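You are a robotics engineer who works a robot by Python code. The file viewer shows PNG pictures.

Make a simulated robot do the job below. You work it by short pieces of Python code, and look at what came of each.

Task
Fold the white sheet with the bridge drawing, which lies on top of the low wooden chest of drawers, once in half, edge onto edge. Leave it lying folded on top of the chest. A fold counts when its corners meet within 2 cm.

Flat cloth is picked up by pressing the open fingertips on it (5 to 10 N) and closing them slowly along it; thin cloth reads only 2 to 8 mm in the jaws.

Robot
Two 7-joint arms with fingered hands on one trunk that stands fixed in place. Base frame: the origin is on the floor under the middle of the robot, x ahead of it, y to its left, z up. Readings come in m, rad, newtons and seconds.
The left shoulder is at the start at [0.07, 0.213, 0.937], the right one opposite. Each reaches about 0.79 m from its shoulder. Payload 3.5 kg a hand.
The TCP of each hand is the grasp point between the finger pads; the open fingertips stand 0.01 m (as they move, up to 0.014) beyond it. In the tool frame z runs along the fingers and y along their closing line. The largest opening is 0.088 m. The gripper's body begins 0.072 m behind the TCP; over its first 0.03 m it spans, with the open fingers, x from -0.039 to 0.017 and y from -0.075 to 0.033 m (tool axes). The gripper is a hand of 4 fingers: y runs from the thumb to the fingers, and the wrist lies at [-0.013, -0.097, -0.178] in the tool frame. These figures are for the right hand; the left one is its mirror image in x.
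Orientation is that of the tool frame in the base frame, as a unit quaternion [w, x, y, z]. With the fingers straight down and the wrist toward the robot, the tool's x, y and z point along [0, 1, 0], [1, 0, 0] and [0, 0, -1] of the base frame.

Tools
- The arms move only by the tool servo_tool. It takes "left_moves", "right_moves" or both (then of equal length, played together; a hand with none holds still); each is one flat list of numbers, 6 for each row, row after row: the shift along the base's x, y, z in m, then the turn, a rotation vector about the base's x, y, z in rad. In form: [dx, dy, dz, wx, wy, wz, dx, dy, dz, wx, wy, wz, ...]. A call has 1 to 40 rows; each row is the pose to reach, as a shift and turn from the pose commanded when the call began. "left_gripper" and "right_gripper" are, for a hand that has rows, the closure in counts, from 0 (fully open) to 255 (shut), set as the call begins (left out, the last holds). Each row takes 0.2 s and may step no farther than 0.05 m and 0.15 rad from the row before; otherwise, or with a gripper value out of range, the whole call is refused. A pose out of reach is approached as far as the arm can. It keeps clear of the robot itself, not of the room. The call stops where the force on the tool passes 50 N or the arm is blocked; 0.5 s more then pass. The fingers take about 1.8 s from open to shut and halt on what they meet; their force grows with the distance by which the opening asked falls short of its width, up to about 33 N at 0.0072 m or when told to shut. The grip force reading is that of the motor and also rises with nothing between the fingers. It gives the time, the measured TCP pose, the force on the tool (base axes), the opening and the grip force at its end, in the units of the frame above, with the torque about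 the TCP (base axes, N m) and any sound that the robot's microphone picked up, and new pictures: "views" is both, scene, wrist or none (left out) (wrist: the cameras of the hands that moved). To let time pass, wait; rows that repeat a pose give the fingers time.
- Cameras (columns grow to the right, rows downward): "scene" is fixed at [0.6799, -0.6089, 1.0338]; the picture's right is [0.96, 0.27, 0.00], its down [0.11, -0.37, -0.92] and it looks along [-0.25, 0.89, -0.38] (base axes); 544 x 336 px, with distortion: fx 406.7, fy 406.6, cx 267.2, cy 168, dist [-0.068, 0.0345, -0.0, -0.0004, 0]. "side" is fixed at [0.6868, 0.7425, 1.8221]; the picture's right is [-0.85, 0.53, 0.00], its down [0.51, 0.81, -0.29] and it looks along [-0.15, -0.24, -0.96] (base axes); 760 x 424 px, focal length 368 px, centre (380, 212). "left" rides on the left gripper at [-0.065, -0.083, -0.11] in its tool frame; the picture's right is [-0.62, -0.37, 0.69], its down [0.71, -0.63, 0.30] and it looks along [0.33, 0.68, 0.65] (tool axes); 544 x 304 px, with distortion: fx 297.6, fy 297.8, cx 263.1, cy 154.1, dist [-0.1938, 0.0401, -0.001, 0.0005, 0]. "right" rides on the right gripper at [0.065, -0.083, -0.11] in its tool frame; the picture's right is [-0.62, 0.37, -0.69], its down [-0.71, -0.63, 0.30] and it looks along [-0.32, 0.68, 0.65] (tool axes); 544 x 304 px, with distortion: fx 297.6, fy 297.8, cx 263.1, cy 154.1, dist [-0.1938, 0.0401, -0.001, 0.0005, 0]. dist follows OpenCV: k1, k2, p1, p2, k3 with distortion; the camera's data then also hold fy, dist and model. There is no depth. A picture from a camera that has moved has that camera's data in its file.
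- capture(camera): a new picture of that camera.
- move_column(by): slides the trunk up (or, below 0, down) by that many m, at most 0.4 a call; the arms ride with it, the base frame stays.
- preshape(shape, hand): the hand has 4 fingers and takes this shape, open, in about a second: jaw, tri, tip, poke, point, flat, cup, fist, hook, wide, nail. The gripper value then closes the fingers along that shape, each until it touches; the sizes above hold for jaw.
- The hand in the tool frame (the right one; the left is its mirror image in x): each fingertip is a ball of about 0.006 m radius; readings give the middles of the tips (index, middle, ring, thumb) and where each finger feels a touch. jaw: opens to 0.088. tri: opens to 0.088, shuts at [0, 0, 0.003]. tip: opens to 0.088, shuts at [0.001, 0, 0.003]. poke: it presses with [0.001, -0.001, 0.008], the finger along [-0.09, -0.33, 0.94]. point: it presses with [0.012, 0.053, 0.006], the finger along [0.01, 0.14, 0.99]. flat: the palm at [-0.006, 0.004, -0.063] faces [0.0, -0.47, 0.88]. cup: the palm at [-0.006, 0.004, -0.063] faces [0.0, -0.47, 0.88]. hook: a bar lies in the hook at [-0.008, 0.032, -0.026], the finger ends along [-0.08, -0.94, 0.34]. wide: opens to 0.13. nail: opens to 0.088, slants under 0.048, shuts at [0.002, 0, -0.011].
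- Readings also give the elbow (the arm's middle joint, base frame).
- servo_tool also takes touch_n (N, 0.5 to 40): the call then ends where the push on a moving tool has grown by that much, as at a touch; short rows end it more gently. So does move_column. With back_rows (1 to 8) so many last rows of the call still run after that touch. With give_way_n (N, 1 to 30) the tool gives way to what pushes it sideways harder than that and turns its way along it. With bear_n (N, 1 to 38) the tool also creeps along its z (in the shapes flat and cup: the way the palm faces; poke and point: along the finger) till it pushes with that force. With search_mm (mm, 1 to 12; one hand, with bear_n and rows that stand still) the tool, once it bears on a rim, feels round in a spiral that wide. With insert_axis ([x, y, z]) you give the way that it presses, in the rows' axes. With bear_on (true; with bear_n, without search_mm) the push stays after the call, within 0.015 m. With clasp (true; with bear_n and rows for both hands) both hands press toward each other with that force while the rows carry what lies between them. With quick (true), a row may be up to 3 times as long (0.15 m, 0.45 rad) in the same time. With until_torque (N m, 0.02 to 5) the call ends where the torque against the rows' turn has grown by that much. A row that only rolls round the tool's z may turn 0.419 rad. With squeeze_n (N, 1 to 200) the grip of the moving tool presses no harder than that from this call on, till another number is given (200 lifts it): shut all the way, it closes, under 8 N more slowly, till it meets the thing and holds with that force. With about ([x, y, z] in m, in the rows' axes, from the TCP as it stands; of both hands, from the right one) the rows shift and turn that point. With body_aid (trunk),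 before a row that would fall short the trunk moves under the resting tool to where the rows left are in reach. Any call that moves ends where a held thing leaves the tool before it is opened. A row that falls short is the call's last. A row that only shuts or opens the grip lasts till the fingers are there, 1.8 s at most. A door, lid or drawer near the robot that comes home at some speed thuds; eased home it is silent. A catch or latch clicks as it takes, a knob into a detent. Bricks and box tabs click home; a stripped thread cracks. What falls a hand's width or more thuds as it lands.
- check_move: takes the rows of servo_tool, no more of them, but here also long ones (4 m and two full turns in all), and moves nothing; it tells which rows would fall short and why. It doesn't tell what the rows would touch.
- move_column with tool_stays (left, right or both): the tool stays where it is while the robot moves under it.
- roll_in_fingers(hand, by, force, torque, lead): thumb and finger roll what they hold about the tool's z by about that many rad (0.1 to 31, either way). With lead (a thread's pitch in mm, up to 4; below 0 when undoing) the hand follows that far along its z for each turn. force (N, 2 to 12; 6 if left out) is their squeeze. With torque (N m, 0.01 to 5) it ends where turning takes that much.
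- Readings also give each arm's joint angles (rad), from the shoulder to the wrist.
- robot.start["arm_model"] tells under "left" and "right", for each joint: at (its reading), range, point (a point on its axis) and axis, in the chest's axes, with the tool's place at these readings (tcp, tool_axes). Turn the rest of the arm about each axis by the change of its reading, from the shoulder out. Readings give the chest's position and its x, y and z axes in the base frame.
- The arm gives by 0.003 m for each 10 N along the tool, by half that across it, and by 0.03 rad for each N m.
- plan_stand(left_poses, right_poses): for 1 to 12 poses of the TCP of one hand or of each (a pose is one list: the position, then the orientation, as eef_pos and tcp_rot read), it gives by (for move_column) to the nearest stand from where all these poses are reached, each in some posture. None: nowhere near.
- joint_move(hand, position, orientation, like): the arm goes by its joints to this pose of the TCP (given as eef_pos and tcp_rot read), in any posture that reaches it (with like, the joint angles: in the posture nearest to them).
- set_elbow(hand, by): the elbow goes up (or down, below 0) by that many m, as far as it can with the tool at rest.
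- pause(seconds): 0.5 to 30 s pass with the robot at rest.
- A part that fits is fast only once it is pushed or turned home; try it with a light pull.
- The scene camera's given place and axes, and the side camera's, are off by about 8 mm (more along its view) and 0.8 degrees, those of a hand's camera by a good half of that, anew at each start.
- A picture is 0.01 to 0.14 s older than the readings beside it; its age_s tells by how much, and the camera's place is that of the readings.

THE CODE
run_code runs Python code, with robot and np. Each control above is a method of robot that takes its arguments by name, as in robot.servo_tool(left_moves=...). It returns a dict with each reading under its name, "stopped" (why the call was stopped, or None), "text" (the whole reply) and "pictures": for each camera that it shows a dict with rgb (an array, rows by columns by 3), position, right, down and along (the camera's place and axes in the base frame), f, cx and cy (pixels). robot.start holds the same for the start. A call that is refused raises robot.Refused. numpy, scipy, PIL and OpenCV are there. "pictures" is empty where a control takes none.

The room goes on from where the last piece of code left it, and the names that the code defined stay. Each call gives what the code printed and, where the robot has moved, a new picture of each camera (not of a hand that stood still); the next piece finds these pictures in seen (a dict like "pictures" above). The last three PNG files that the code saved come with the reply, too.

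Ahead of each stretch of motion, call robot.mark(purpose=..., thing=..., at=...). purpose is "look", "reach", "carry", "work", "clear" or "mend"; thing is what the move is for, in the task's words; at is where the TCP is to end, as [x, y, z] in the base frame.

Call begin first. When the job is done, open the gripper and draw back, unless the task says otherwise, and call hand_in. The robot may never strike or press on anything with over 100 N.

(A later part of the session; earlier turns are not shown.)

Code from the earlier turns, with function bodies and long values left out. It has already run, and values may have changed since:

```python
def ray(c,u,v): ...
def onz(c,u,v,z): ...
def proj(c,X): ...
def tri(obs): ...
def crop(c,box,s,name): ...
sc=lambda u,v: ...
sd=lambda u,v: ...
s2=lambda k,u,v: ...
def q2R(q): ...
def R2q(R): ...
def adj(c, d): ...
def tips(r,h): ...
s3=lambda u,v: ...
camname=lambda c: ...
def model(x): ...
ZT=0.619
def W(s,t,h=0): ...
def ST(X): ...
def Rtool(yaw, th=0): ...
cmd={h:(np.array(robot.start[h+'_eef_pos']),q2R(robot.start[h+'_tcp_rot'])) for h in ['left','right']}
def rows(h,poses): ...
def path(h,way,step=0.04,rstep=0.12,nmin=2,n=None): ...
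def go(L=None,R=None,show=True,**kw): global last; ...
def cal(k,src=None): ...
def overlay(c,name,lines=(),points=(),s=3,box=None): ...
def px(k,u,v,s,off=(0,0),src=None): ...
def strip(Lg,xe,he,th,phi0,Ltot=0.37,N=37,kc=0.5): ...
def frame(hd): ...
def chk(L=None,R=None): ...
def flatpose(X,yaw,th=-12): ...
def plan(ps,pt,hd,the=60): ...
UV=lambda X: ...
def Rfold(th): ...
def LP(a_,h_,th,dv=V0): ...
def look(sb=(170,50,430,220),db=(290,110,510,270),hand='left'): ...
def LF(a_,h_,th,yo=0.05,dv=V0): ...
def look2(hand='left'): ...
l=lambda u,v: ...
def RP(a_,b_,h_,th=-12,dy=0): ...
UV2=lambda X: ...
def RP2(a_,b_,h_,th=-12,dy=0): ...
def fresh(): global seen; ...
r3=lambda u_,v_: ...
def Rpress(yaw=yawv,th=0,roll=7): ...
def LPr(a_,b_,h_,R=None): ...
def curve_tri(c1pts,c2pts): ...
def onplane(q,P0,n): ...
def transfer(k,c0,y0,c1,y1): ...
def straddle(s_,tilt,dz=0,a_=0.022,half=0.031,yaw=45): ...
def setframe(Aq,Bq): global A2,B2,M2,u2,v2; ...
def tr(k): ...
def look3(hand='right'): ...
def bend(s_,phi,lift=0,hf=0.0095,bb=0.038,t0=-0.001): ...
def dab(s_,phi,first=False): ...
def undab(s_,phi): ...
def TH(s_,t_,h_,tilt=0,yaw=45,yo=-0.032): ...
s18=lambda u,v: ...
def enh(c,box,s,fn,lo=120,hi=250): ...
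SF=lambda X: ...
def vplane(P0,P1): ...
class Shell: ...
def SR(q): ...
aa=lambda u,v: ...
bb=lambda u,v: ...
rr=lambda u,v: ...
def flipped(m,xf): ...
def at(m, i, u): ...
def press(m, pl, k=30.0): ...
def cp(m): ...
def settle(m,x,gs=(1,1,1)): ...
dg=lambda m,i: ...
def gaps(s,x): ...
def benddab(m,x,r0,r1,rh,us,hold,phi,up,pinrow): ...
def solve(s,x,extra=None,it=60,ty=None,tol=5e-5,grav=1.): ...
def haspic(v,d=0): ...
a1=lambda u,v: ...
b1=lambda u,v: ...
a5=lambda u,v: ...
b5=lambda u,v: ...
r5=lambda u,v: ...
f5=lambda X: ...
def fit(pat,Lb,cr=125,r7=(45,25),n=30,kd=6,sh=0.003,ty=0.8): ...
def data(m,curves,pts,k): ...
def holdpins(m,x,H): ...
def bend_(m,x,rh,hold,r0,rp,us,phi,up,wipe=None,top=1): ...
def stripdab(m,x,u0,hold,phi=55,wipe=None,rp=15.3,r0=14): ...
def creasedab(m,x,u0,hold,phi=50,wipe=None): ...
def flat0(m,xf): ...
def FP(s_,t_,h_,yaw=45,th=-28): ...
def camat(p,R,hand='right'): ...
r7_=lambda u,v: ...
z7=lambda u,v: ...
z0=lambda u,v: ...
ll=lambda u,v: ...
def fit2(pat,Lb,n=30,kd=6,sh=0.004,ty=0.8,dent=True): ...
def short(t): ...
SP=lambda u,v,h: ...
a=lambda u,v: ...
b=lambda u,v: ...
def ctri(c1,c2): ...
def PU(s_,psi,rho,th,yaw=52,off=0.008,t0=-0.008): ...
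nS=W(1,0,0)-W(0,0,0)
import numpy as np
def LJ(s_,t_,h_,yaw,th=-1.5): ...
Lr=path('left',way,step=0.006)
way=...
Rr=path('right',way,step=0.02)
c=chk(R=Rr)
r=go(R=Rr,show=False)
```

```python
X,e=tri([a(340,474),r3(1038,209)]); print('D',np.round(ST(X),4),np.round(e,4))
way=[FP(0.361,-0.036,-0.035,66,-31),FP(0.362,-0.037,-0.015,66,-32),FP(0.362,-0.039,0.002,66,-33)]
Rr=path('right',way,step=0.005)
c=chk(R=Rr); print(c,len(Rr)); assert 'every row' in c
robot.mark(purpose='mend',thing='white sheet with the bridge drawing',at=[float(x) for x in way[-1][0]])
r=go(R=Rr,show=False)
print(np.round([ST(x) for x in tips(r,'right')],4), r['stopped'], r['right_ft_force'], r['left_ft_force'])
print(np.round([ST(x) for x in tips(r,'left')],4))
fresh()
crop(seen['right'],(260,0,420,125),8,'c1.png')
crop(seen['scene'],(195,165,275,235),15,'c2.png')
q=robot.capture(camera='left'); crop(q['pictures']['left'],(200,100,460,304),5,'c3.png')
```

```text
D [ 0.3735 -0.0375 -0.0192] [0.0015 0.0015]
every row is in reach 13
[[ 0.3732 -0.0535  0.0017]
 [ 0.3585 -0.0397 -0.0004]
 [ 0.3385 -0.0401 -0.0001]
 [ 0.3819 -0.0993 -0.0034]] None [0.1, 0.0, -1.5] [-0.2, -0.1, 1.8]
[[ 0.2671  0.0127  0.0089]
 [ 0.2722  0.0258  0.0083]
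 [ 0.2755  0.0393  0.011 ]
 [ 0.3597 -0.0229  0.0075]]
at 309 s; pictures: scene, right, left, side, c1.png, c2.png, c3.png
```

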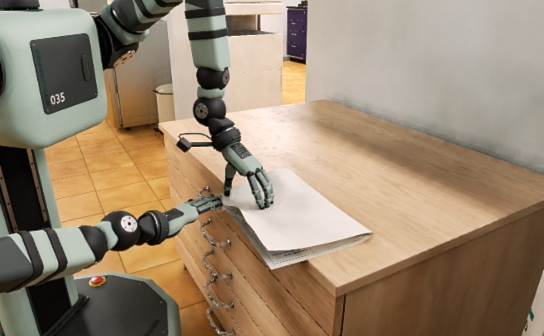

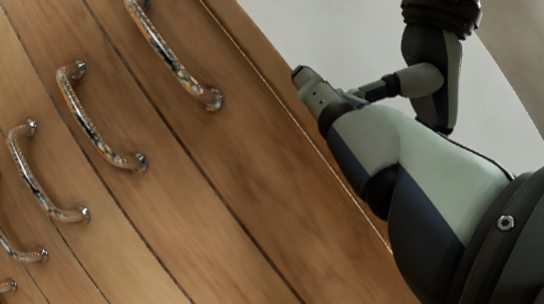

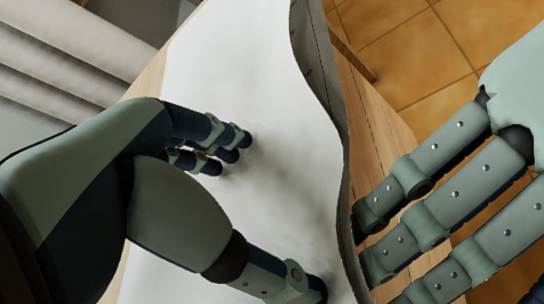

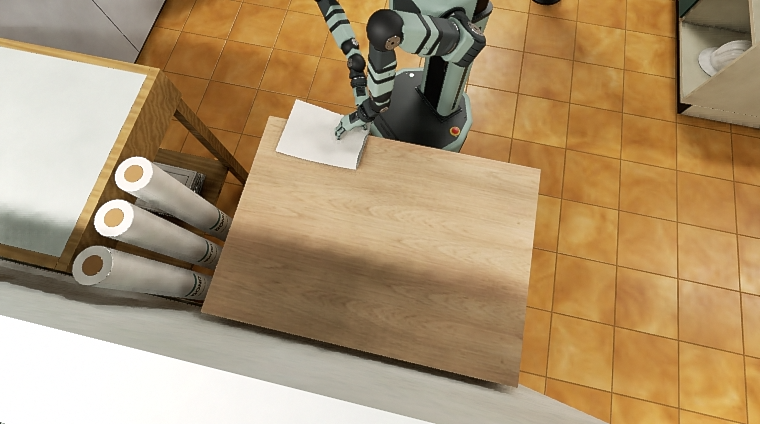

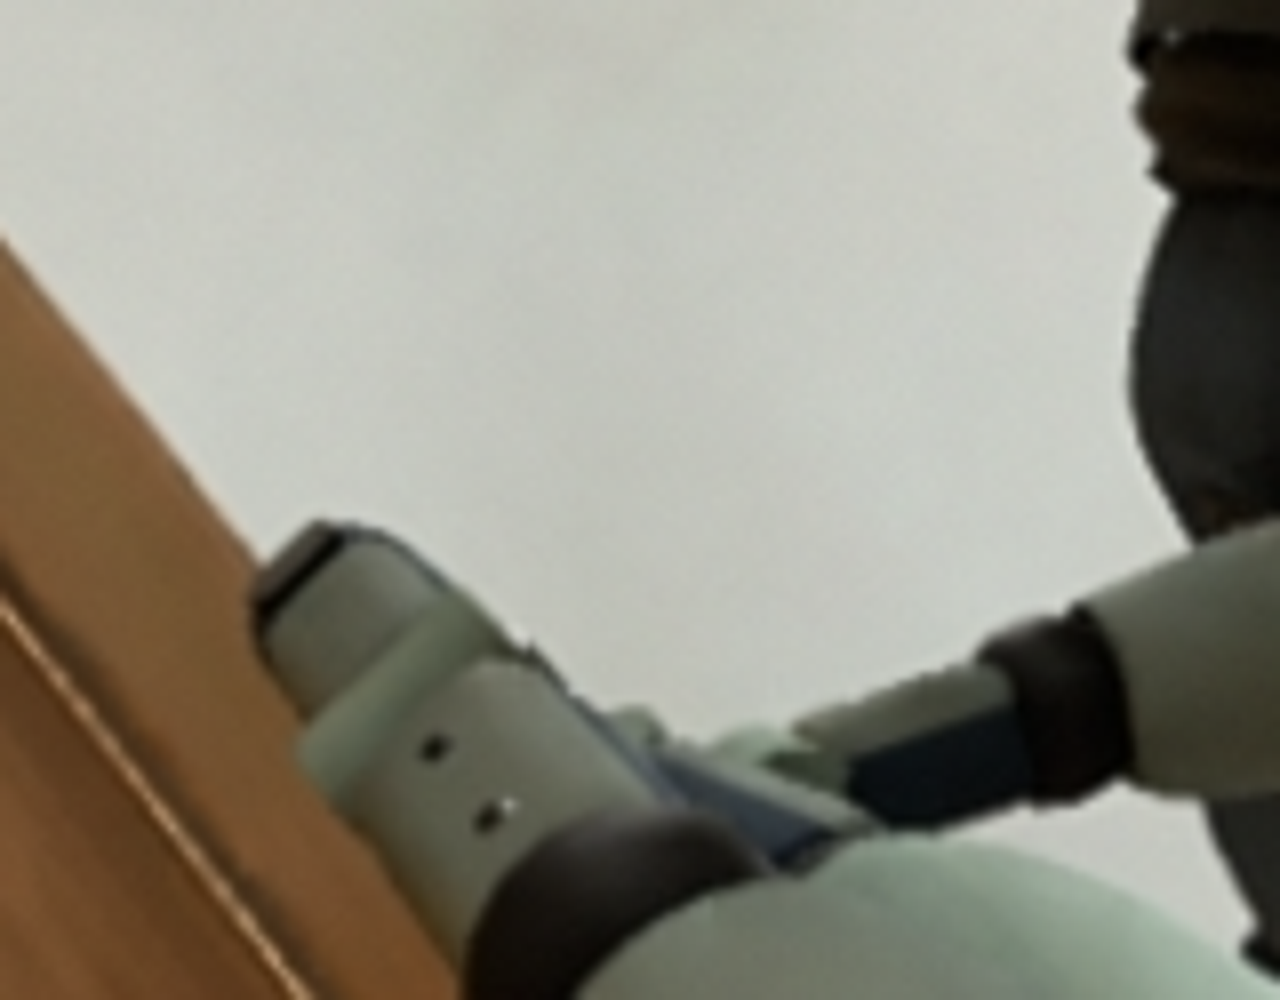

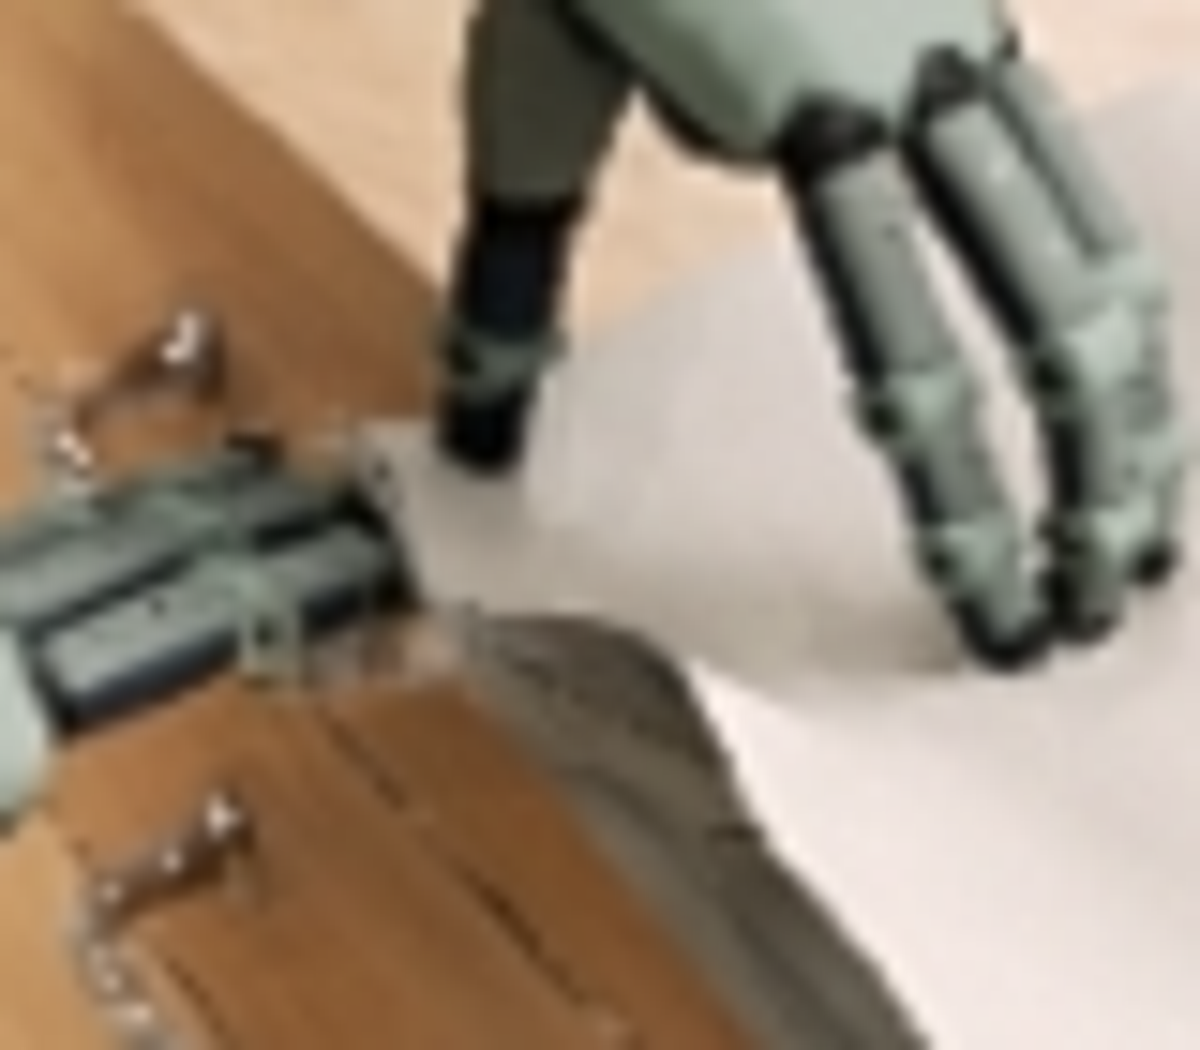

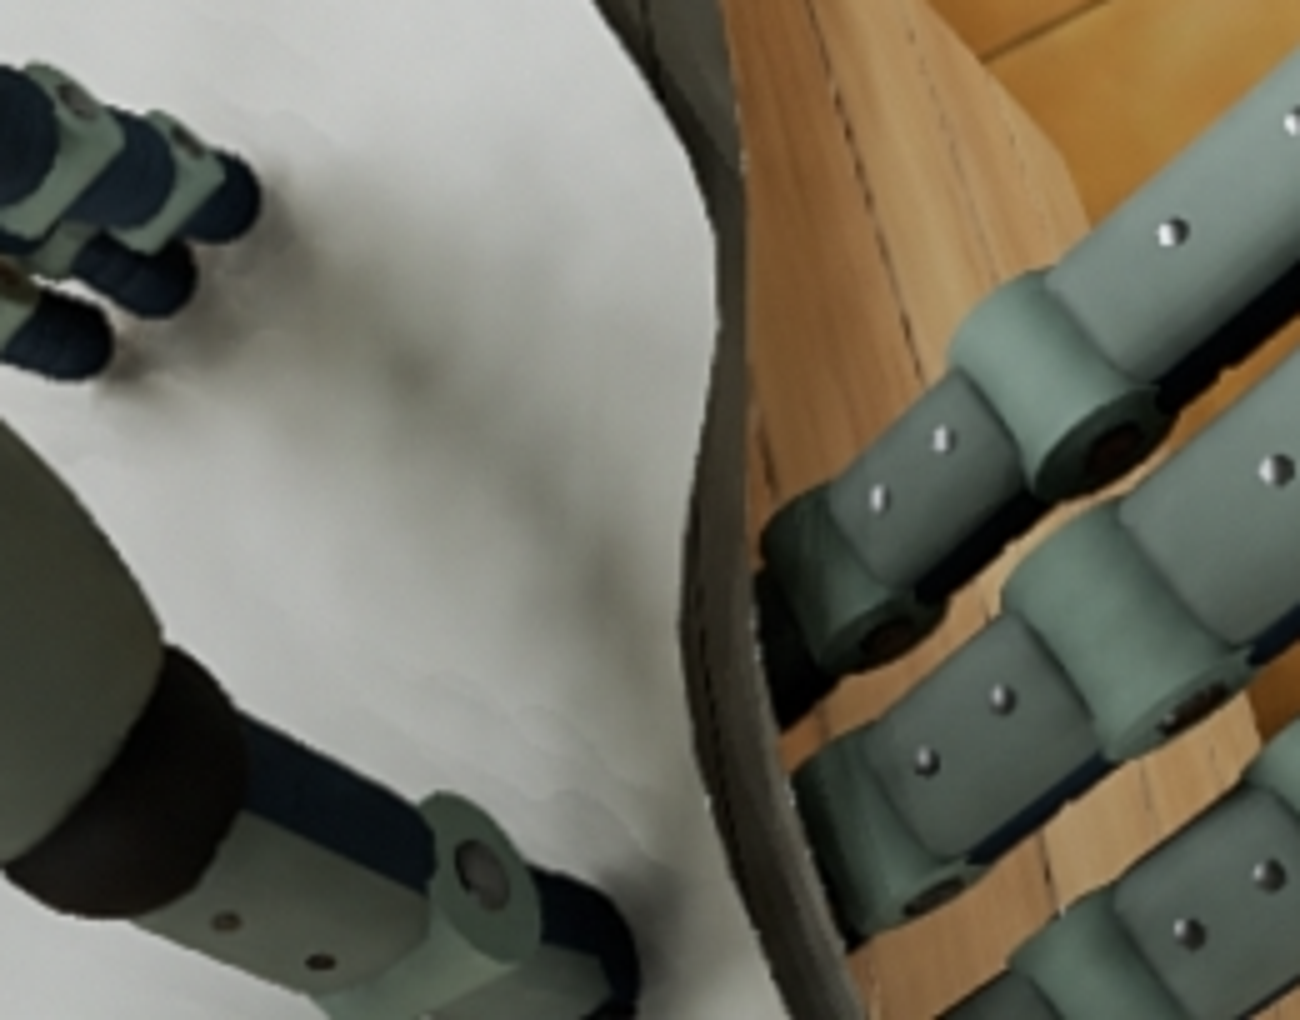

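```python
fresh()
cs=seen['scene']
def sc(u,v): return px('scene',u,v,15,(195,165))
for s0 in [0.374,0.378]:
    for n,q in [('D',sc(360,422)),('A',sc(318,440)),('edge',sc(440,422)),('edge2',sc(565,355)),('edge3',sc(700,270))]:
        print(s0,n,np.round(ST(onplane(q,W(s0,0,0),nS)),4))
q=robot.capture(camera='left'); Lc=q['pictures']['left']
def lc(u,v): return px('left',u,v,5,(200,100),{'left':Lc})
up_s=[sc(360,422),sc(385,480),sc(410,560),sc(425,600),sc(520,615),sc(640,630),sc(690,680),sc(730,790),sc(850,940)]
up_l=[lc(795,1015),lc(740,880),lc(700,750),lc(680,600),lc(700,420),lc(718,280),lc(690,150),lc(600,5)]
print(ctri(up_l,up_s))
crop(seen['scene'],(205,180,245,215),28,'c2.png')
```

```text
0.374 D [ 0.374  -0.0357  0.0057]
0.374 A [ 0.374  -0.0424  0.0043]
0.374 edge [ 0.374  -0.023   0.0026]
0.374 edge2 [ 0.374  -0.0023  0.0087]
0.374 edge3 [0.374  0.0204 0.0176]
0.378 D [ 0.378  -0.0341  0.0035]
0.378 A [ 0.378  -0.0409  0.0022]
0.378 edge [ 0.378  -0.0213  0.0004]
0.378 edge2 [ 0.378  -0.0005  0.0066]
0.378 edge3 [0.378  0.0223 0.0155]
[[366 -33 -13   0]
 [355 -40   7   0]
 [340 -27 -13   0]
 [328 -32  -6   0]
 [316 -43   4   0]
 [312 -55  19   0]
 [297 -53  16   0]
 [282 -51  21   0]]
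at 309 s; pictures: c2.png
```

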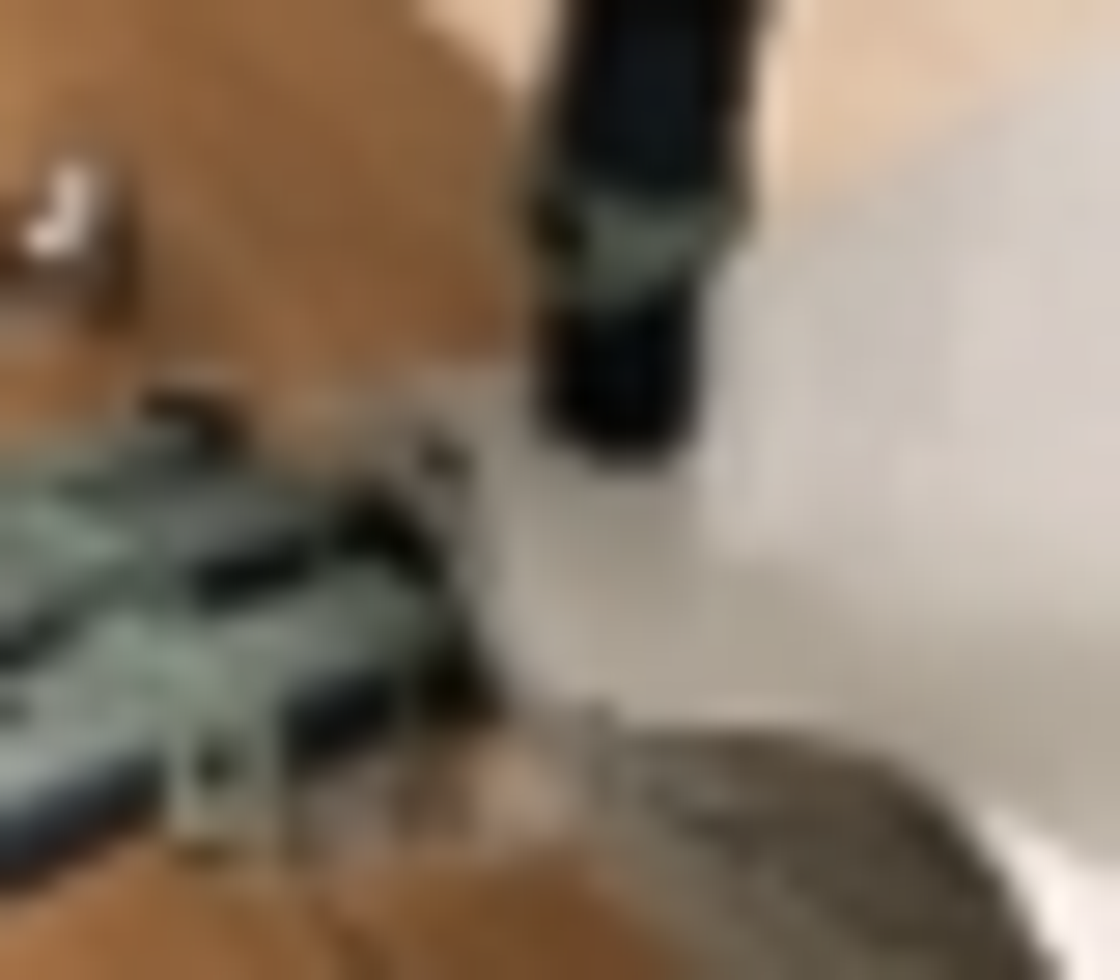

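```python
print(np.round(ST(np.array(Lc['position'])),3))
for n,(u,v) in [('thumb',(585,965)),('up',(792,1010)),('up',(740,880)),('up',(700,750)),('up',(680,600)),('up',(700,420)),('low',(865,1010)),('low',(800,830)),('low',(755,600)),('low',(745,400))]:
    print(n,(u,v),[tuple(np.round(ST(onz(Lc,200+u/5,100+v/5,ZT+h))[:2]*1000).astype(int)) for h in [0.0,0.007,0.014,0.02]])
for X in tips(r,'right')[:3]: print('rtip',(np.array(proj(Lc,X))-[200,100])*5)
for X in tips(r,'left'): print('ltip',(np.array(proj(Lc,X))-[200,100])*5)
for X in tips(r,'right')[:3]: print('rtip scene',(np.array(proj(cs,X))-[205,180])*28)
print('thumb scene',(np.array(proj(cs,tips(r,'left')[3]))-[205,180])*28)
```

```text
[ 0.366 -0.097  0.118]
thumb (585, 965) [(np.int64(356), np.int64(-15)), (np.int64(357), np.int64(-20)), (np.int64(357), np.int64(-25)), (np.int64(358), np.int64(-29))]
up (792, 1010) [(np.int64(363), np.int64(-35)), (np.int64(363), np.int64(-38)), (np.int64(363), np.int64(-42)), (np.int64(363), np.int64(-45))]
up (740, 880) [(np.int64(351), np.int64(-32)), (np.int64(352), np.int64(-36)), (np.int64(353), np.int64(-40)), (np.int64(354), np.int64(-43))]
up (700, 750) [(np.int64(340), np.int64(-30)), (np.int64(341), np.int64(-34)), (np.int64(343), np.int64(-38)), (np.int64(344), np.int64(-41))]
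up (680, 600) [(np.int64(326), np.int64(-31)), (np.int64(328), np.int64(-35)), (np.int64(331), np.int64(-39)), (np.int64(333), np.int64(-42))]
up (700, 420) [(np.int64(310), np.int64(-37)), (np.int64(313), np.int64(-40)), (np.int64(316), np.int64(-44)), (np.int64(319), np.int64(-47))]
low (865, 1010) [(np.int64(364), np.int64(-41)), (np.int64(364), np.int64(-44)), (np.int64(364), np.int64(-48)), (np.int64(364), np.int64(-51))]
low (800, 830) [(np.int64(348), np.int64(-38)), (np.int64(350), np.int64(-42)), (np.int64(351), np.int64(-45)), (np.int64(352), np.int64(-48))]
low (755, 600) [(np.int64(328), np.int64(-38)), (np.int64(330), np.int64(-42)), (np.int64(333), np.int64(-45)), (np.int64(335), np.int64(-48))]
low (745, 400) [(np.int64(310), np.int64(-42)), (np.int64(313), np.int64(-45)), (np.int64(316), np.int64(-48)), (np.int64(319), np.int64(-51))]
rtip [[1028.95065486 1112.45686589]]
rtip [[839.84464006 948.1293833 ]]
rtip [[797.10045789 709.32876381]]
ltip [[254.03668162 230.87812753]]
ltip [[189.12480926 309.24263142]]
ltip [[106.32790411 366.14330269]]
ltip [[617.98151056 996.49570623]]
rtip scene [[186.4100802  631.61715133]]
rtip scene [[422.92529987 692.18564552]]
rtip scene [[520.03352861 796.52975948]]
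thumb scene [[609.95568567 548.81647519]]
at 309 s; pictures: none, as the robot has not moved
```

```python
way=[FP(0.362,-0.039,0.008,66,-33)]
Rr=path('right',way,step=0.002)
c=chk(R=Rr); print(c,len(Rr)); assert 'every row' in c
r=go(R=Rr,show=False)
print(np.round([ST(x) for x in tips(r,'right')],4), r['stopped'], r['right_ft_force'], r['left_ft_force'])
print(np.round([ST(x) for x in tips(r,'left')],4))
fresh()
crop(seen['scene'],(195,165,275,235),15,'c2.png')
q=robot.capture(camera='left'); Lc=q['pictures']['left']; crop(Lc,(200,100,460,304),5,'c3.png')
```

```text
every row is in reach 4
[[ 0.3746 -0.0543  0.0069]
 [ 0.3599 -0.0405  0.0048]
 [ 0.3399 -0.041   0.0051]
 [ 0.3833 -0.1001  0.0018]] None [-0.9, 0.3, -0.3] [0.6, 0.7, 2.2]
[[ 0.2665  0.0111  0.0088]
 [ 0.2715  0.0241  0.0082]
 [ 0.2749  0.0377  0.0109]
 [ 0.3575 -0.0233  0.0067]]
at 311 s; pictures: scene, right, left, side, c2.png, c3.png
```

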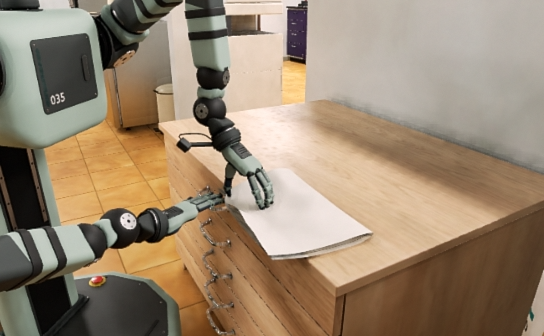

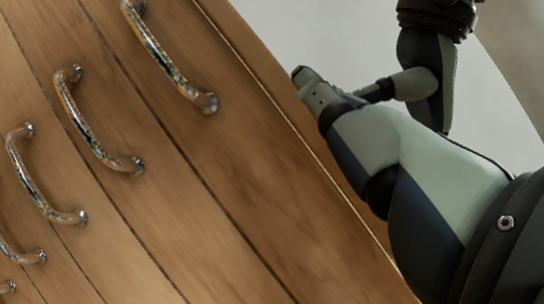

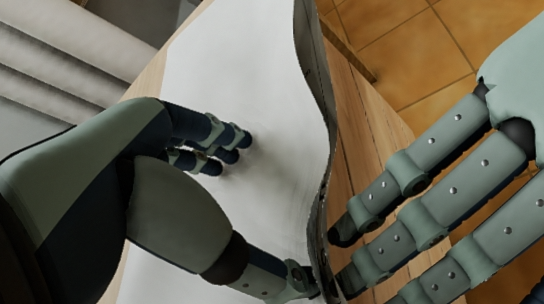

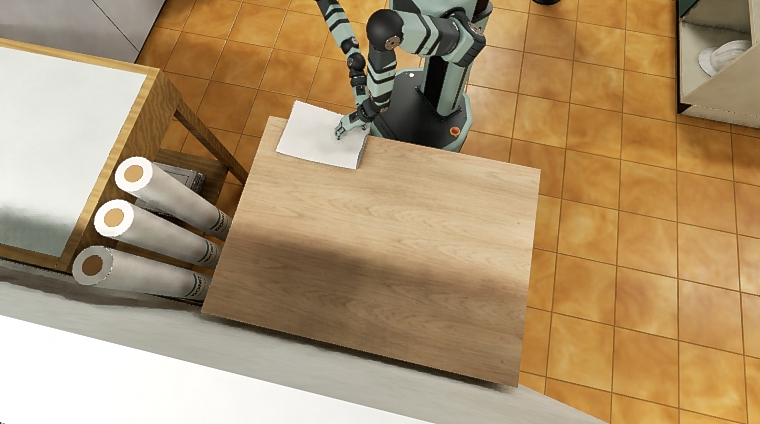

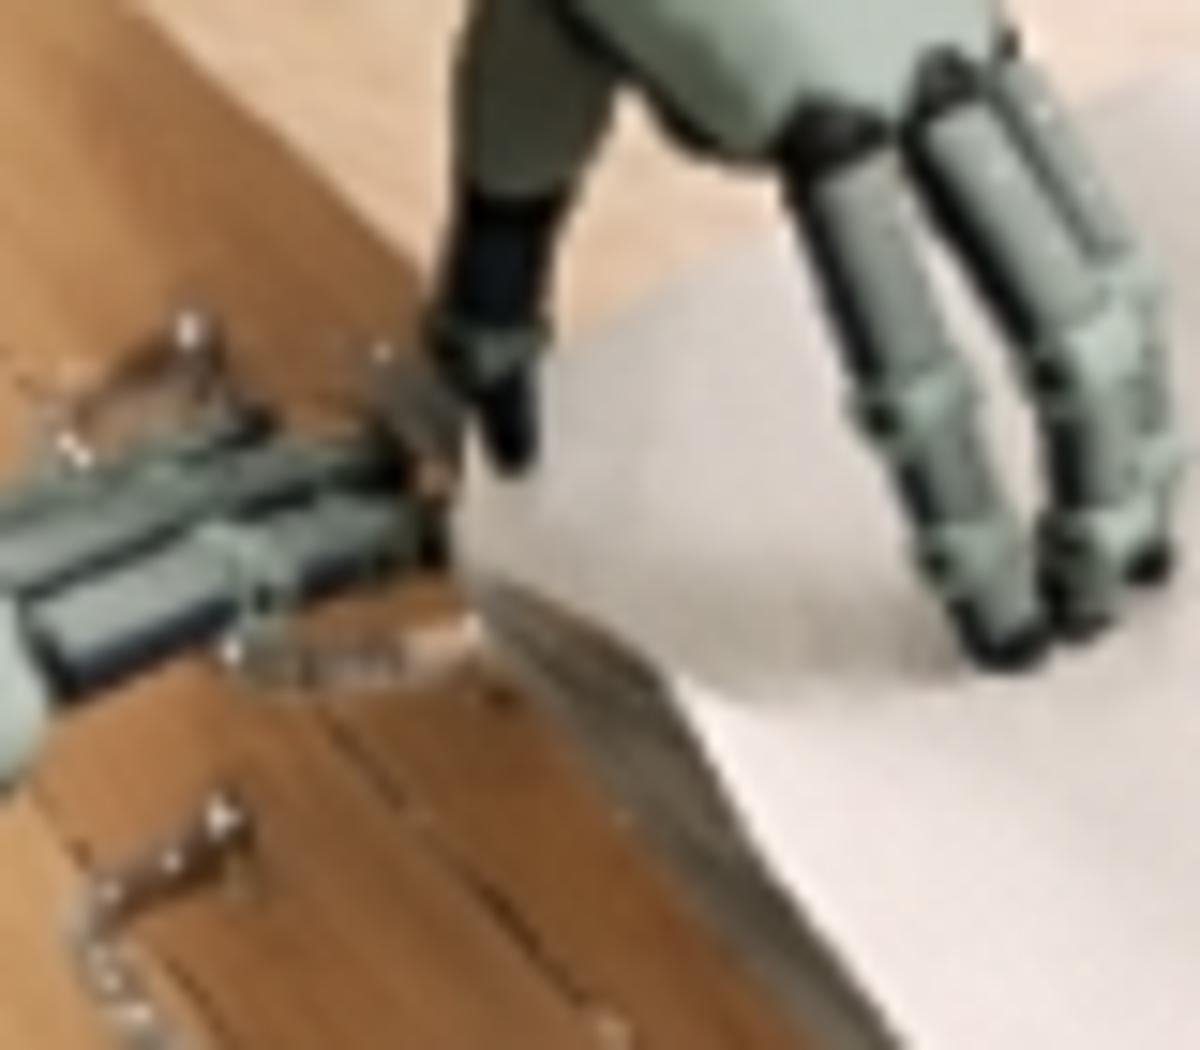

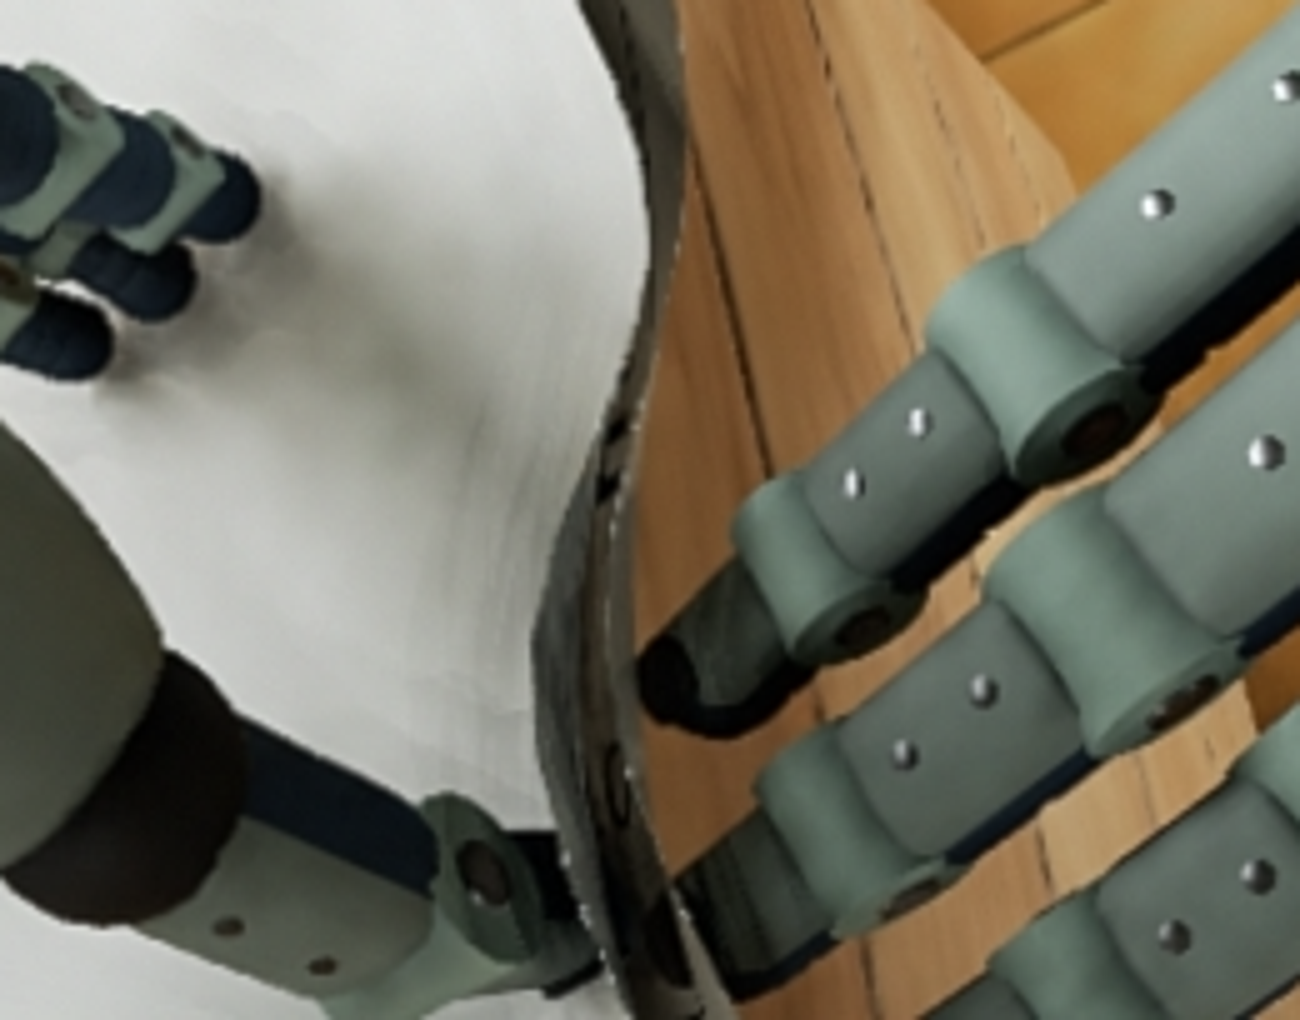

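```python
way=[FP(0.361,-0.043,0.0,66,-33),FP(0.358,-0.046,-0.02,66,-32),FP(0.352,-0.046,-0.040,66,-30)]
Rr=path('right',way,step=0.008)
c=chk(R=Rr); print(c,len(Rr)); assert 'every row' in c
robot.mark(purpose='mend',thing='white sheet with the bridge drawing',at=[float(x) for x in way[-1][0]])
r=go(R=Rr,show=False)
print(np.round([ST(x) for x in tips(r,'right')],4), r['stopped'], r['right_ft_force'], r['left_ft_force'])
fresh()
crop(seen['right'],(300,20,420,125),10,'c1.png')
crop(seen['scene'],(195,165,275,235),15,'c2.png')
q=robot.capture(camera='left'); Lc=q['pictures']['left']; crop(Lc,(200,100,460,304),5,'c3.png')
```

```text
every row is in reach 8
[[ 0.3656 -0.0614 -0.0397]
 [ 0.3508 -0.0477 -0.0413]
 [ 0.3308 -0.0481 -0.0416]
 [ 0.3742 -0.1074 -0.0429]] None [0.2, 0.4, -0.1] [-0.8, 0.5, 3.0]
at 315 s; pictures: scene, right, left, side, c1.png, c2.png, c3.png
```

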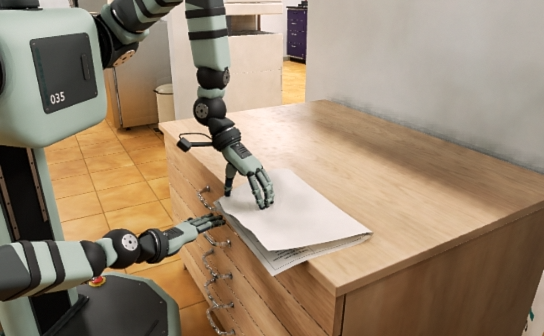

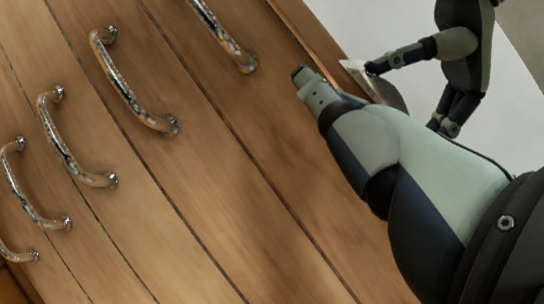

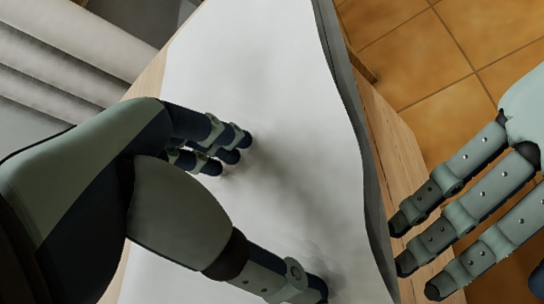

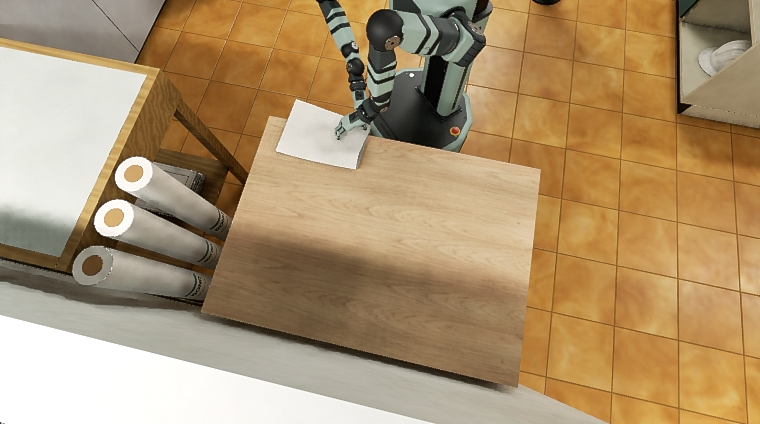

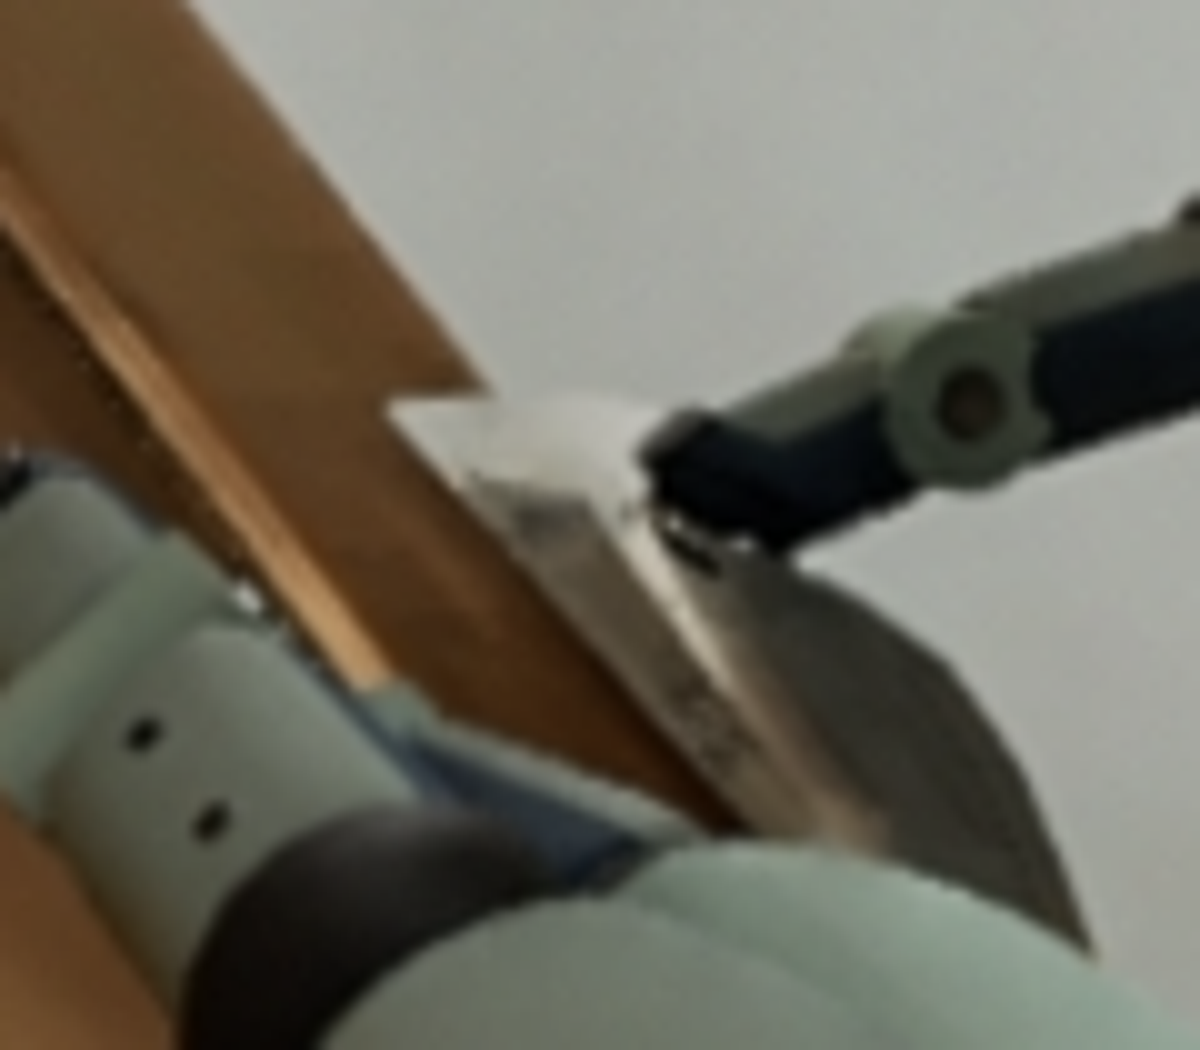

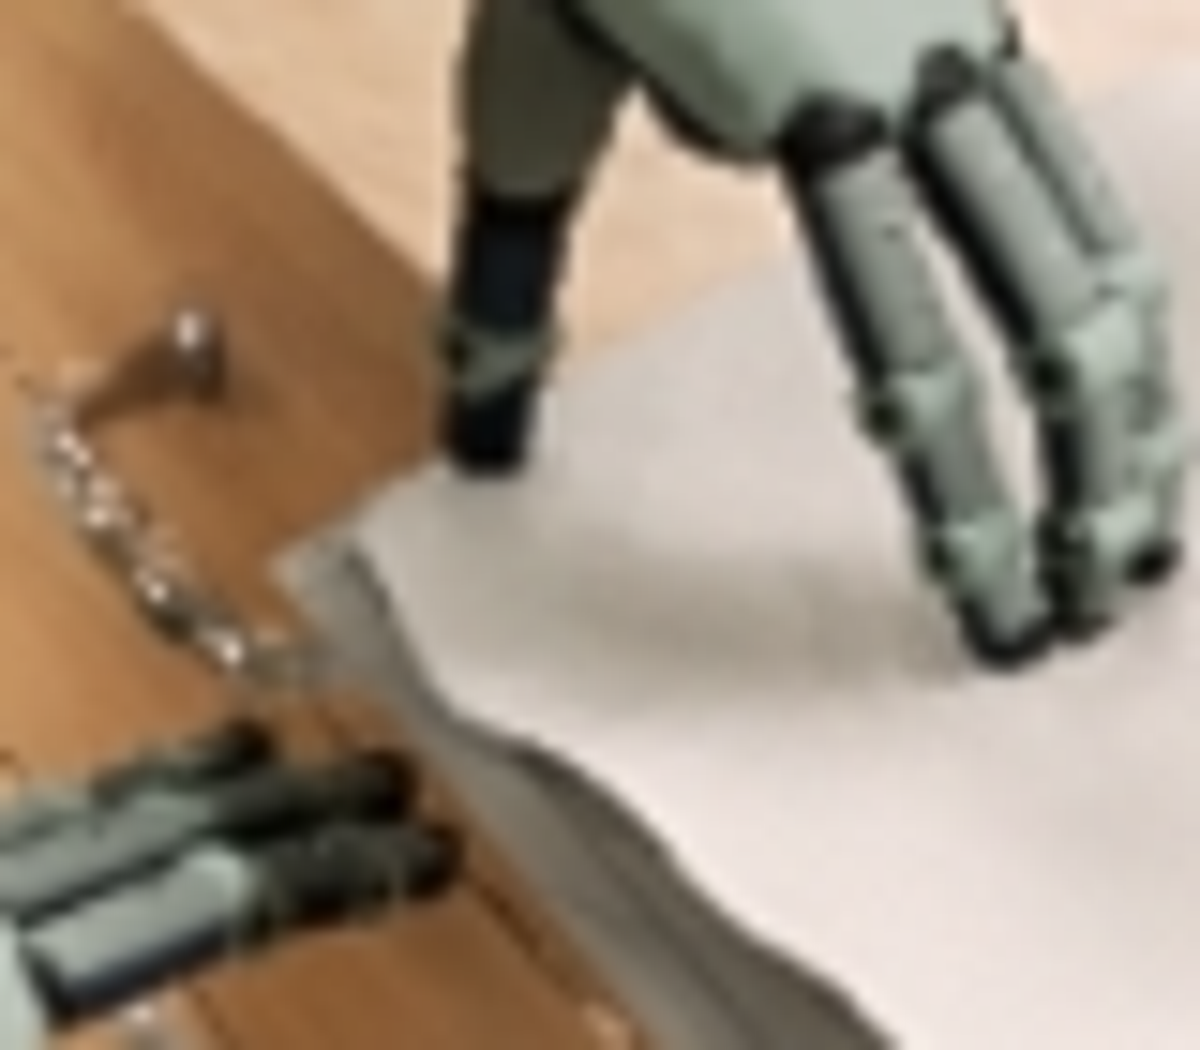

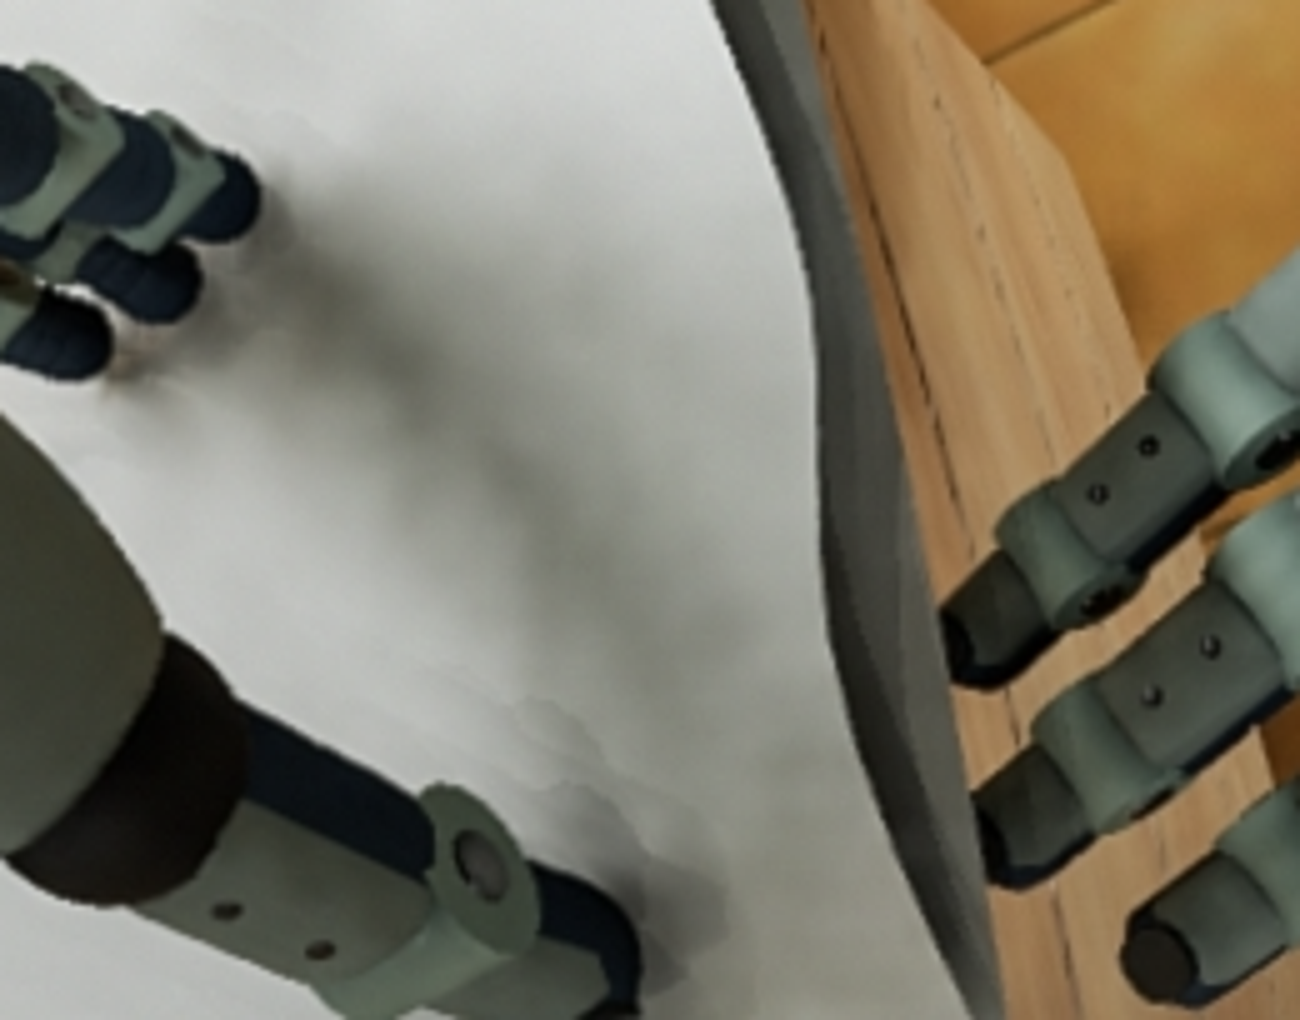

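```python
fresh()
def rc(u,v): return px('right',u,v,10,(300,20))
for n,o in [('A',[sc(268,565),rc(385,403)]),('D',[sc(345,530),rc(450,470)])]:
    X,e=tri(o); print(n,np.round(ST(X),4),np.round(e,4))
look3('right')
```

```text
A [ 0.381  -0.0492 -0.0171] [0.0008 0.0008]
D [ 0.3762 -0.0379 -0.0133] [0.0005 0.0005]
at 315 s; pictures: v1.png, v2.png, v_hand.png
```

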